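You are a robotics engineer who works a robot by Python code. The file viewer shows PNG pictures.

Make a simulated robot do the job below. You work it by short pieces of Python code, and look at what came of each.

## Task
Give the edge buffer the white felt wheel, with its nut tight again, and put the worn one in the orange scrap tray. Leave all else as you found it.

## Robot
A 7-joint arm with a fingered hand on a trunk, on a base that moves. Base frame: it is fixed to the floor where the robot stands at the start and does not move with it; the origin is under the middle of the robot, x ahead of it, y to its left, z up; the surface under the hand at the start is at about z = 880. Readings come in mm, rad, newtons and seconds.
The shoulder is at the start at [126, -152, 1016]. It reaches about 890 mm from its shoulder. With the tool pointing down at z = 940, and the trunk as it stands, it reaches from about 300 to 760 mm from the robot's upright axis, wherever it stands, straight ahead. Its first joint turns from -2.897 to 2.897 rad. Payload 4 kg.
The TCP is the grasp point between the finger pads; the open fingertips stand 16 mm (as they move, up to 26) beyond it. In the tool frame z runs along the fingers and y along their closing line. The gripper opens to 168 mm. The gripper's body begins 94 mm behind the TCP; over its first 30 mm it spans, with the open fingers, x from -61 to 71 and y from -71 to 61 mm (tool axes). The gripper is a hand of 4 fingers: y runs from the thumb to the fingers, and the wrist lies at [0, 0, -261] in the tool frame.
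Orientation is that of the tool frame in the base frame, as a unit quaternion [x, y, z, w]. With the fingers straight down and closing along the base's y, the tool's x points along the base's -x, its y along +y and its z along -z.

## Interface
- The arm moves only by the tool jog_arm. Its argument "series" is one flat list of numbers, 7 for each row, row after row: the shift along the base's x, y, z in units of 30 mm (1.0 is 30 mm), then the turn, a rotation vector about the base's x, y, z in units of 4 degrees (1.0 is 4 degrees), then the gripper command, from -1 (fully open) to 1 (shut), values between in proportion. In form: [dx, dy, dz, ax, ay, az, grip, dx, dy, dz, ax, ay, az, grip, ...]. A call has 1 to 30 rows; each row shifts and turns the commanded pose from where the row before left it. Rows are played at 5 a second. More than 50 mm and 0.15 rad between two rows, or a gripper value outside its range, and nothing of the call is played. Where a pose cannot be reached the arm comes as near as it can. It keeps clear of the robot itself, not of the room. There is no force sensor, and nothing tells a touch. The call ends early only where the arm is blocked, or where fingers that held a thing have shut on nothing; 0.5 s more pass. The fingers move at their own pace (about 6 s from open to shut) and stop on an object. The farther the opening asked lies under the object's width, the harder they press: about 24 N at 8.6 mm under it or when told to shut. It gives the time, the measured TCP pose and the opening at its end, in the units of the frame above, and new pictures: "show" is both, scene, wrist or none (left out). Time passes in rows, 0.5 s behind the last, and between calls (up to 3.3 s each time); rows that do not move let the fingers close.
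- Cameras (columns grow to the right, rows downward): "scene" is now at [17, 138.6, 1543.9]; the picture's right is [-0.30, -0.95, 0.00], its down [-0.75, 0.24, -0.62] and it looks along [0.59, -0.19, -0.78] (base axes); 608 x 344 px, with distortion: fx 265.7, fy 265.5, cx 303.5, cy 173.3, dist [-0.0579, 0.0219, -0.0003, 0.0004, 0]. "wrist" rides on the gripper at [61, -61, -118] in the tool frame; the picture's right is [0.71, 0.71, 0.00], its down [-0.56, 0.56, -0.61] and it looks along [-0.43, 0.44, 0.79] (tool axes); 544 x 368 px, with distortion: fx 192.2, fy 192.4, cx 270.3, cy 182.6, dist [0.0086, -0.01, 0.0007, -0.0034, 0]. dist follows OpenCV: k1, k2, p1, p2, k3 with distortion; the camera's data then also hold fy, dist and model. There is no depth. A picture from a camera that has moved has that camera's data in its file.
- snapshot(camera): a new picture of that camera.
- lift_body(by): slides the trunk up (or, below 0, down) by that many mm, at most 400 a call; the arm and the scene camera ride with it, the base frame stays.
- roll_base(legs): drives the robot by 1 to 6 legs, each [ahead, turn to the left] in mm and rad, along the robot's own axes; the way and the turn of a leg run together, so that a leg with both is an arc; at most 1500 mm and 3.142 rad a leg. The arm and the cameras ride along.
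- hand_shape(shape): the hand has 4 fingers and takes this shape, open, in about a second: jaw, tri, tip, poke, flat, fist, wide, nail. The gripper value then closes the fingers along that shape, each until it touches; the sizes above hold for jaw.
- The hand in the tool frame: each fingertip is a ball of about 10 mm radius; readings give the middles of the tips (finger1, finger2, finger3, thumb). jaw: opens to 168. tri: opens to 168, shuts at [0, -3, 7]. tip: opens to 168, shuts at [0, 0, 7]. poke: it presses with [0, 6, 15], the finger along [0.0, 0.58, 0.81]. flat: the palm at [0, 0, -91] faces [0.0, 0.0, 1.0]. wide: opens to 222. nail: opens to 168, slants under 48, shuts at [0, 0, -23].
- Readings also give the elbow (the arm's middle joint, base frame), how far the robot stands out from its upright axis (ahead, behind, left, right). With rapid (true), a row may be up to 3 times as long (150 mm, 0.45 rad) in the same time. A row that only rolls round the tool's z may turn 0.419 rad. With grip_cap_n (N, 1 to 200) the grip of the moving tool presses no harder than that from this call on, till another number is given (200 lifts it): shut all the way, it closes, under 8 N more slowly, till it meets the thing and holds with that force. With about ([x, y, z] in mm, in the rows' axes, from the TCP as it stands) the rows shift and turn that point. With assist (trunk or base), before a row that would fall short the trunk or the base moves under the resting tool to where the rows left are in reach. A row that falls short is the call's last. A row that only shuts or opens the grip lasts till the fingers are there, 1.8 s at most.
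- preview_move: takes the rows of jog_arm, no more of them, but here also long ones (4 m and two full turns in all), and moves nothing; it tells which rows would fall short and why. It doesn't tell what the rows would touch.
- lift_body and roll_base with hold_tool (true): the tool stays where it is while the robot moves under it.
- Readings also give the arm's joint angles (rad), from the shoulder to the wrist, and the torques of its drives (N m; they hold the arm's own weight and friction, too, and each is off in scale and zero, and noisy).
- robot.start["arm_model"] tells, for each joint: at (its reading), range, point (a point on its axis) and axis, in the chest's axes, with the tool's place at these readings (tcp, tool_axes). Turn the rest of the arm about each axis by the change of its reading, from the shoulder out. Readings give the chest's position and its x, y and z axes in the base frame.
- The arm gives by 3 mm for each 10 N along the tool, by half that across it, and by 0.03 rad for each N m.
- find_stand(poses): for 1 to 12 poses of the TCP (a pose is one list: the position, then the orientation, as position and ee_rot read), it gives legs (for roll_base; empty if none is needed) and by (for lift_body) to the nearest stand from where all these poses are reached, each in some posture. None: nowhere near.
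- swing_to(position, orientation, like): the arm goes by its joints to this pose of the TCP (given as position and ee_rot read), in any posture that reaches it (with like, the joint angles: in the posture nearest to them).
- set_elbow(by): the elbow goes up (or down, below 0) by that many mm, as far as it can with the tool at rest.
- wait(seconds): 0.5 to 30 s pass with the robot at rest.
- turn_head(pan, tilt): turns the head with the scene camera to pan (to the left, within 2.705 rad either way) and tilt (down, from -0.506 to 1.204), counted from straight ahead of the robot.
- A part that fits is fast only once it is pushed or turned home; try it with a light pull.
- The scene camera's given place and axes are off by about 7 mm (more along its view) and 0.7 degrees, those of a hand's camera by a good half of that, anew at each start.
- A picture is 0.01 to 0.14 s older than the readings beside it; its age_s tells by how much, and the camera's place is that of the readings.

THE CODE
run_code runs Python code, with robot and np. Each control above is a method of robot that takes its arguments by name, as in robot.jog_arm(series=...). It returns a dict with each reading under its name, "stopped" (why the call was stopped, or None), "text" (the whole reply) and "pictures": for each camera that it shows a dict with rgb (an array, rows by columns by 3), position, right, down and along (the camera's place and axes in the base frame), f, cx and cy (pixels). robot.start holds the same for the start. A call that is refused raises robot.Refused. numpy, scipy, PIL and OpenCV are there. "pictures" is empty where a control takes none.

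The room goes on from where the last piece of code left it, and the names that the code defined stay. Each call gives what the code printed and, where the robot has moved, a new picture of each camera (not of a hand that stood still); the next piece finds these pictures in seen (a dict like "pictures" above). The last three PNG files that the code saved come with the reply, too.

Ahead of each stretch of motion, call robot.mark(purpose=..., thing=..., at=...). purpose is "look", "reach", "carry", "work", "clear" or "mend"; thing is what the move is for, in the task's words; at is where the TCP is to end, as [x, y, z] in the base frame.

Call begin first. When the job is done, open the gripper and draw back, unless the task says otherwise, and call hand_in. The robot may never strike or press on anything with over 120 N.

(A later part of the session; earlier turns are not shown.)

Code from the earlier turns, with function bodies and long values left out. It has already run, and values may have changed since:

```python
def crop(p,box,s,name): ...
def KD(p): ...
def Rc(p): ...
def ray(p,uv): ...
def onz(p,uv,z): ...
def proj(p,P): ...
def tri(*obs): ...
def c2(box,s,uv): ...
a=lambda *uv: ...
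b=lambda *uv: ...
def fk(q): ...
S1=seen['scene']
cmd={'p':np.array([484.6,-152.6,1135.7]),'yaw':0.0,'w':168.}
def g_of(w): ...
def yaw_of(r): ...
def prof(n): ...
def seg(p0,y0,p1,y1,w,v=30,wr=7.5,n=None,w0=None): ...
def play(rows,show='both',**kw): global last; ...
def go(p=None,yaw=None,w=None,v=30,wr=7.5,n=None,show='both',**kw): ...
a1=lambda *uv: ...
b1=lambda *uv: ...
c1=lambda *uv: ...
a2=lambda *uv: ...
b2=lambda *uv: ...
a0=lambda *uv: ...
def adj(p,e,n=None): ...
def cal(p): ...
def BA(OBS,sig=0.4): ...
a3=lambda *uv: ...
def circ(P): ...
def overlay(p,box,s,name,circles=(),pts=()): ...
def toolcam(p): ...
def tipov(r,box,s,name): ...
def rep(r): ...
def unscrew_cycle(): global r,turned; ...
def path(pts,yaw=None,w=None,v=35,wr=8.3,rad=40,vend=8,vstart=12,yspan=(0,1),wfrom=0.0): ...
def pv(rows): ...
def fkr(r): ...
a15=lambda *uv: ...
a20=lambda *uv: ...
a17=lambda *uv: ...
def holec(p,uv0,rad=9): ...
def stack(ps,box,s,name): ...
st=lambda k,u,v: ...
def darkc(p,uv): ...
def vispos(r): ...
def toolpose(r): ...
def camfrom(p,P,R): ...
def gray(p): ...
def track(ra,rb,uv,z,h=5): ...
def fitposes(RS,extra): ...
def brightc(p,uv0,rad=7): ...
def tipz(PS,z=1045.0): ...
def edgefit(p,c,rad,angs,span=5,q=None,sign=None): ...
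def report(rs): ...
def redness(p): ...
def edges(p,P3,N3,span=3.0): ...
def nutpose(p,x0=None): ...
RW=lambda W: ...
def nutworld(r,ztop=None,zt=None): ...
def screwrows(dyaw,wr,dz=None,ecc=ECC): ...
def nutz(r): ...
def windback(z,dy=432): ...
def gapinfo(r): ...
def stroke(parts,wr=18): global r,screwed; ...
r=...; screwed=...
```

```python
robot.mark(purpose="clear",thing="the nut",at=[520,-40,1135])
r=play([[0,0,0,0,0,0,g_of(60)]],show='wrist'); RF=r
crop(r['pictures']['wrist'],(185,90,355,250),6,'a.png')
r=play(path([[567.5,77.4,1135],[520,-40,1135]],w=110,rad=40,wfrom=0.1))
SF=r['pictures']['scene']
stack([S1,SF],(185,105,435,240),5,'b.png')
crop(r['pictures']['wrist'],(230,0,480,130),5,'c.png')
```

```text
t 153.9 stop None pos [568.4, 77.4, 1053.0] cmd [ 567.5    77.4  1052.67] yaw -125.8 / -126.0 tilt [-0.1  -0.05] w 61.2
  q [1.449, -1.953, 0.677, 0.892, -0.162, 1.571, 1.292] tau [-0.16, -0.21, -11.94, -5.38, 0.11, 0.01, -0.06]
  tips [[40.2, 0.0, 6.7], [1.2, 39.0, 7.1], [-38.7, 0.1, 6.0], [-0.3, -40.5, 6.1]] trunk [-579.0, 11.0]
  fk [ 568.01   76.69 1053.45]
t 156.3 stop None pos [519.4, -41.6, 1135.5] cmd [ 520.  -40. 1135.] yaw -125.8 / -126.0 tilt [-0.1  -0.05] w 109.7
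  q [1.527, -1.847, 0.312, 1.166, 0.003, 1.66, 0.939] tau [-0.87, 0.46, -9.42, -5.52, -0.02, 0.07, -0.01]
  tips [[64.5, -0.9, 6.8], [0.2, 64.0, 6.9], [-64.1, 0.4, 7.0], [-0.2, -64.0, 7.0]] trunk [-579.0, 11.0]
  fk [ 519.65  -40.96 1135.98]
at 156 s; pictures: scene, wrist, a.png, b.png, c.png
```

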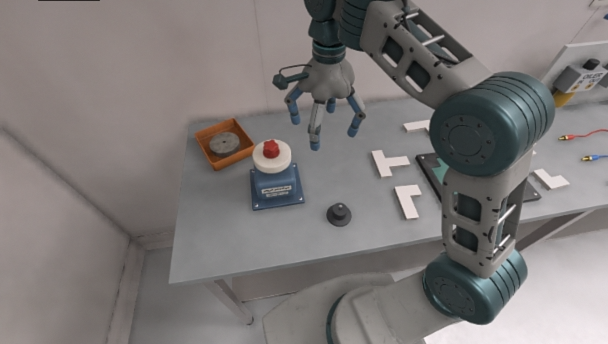

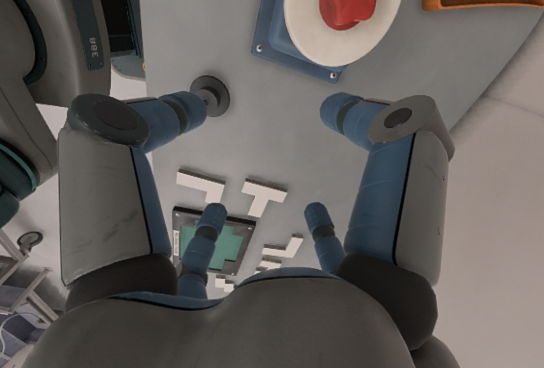

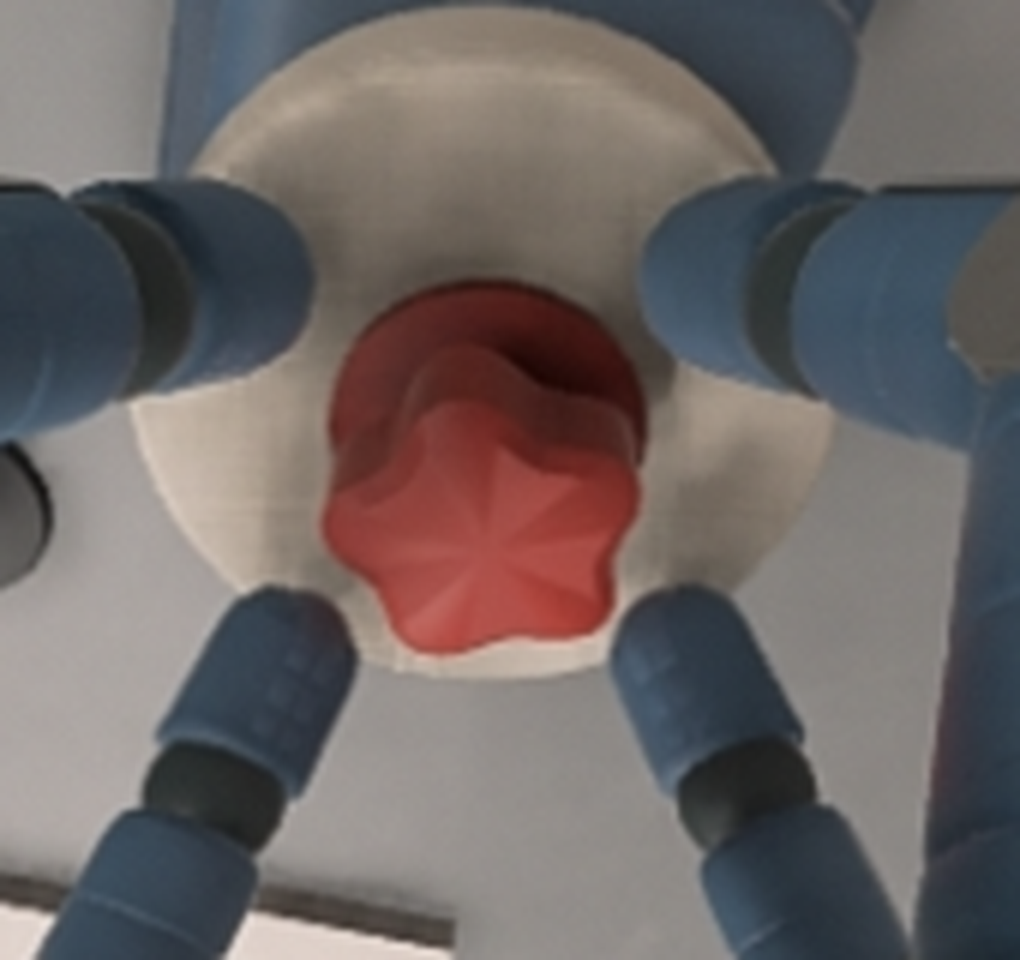

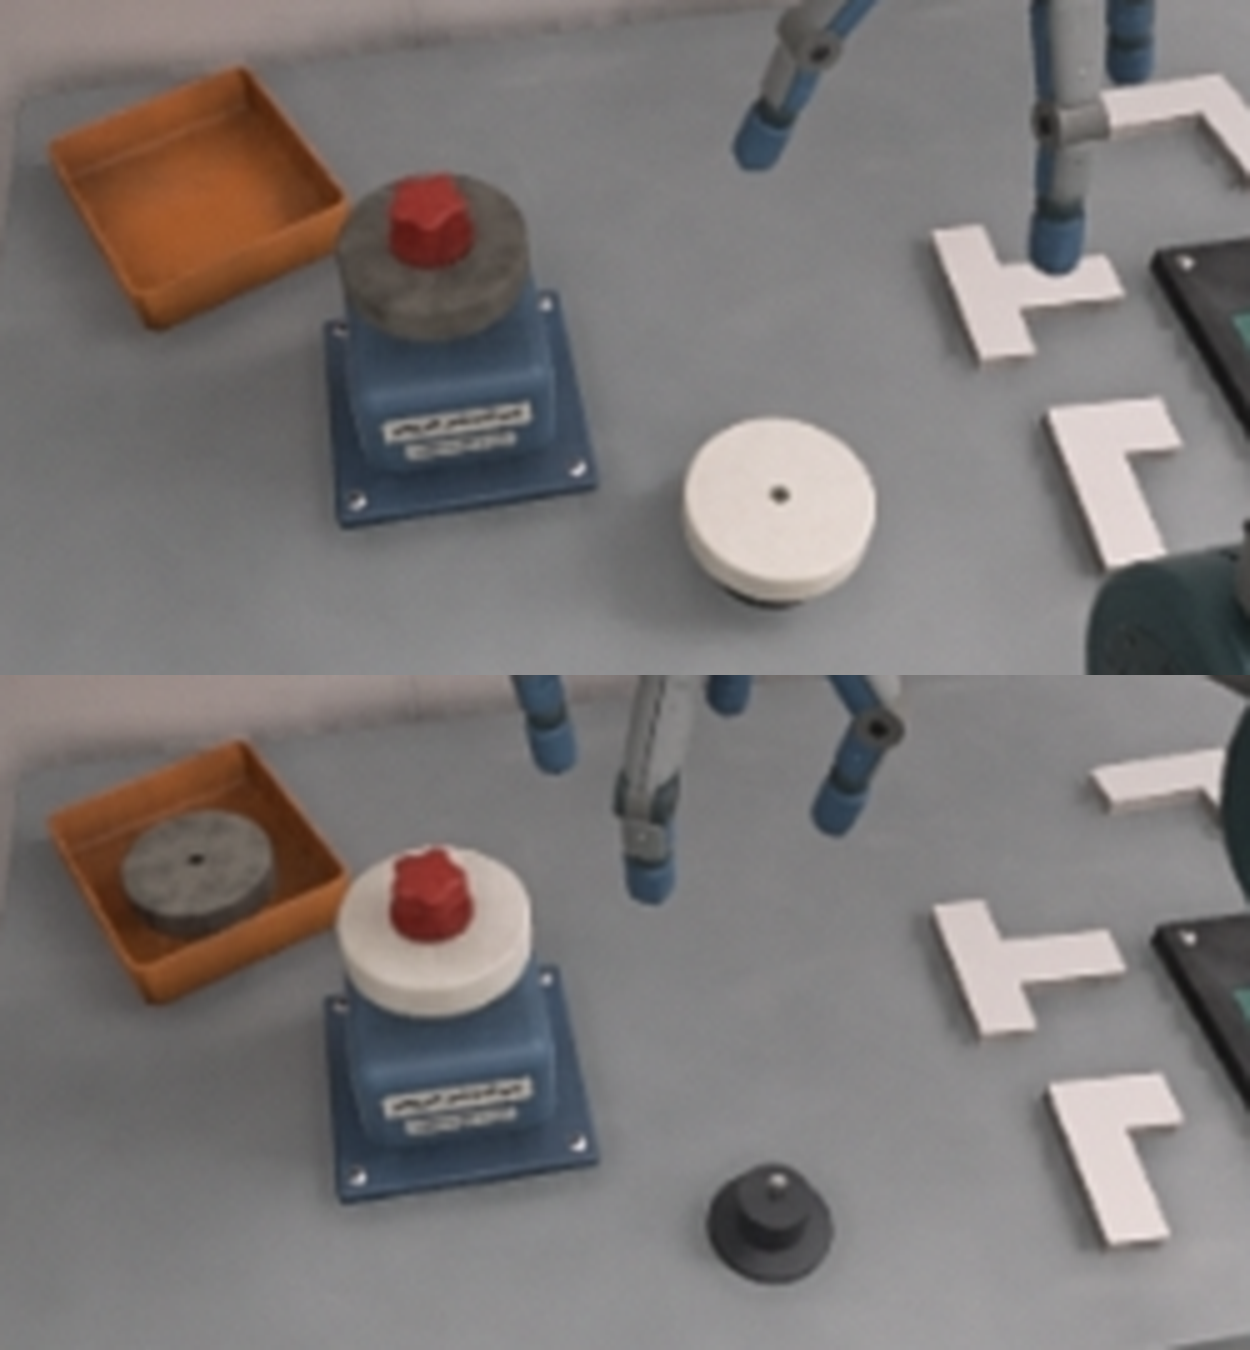

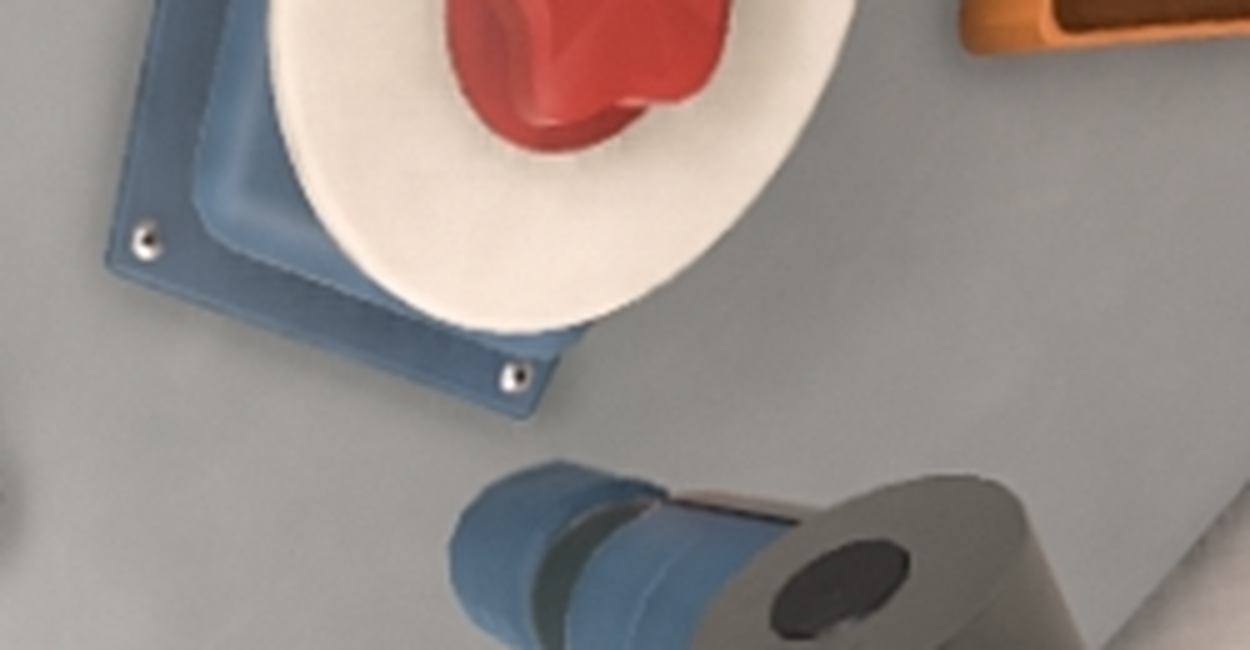

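Request:
hand_in()

```text
Handed in.
```

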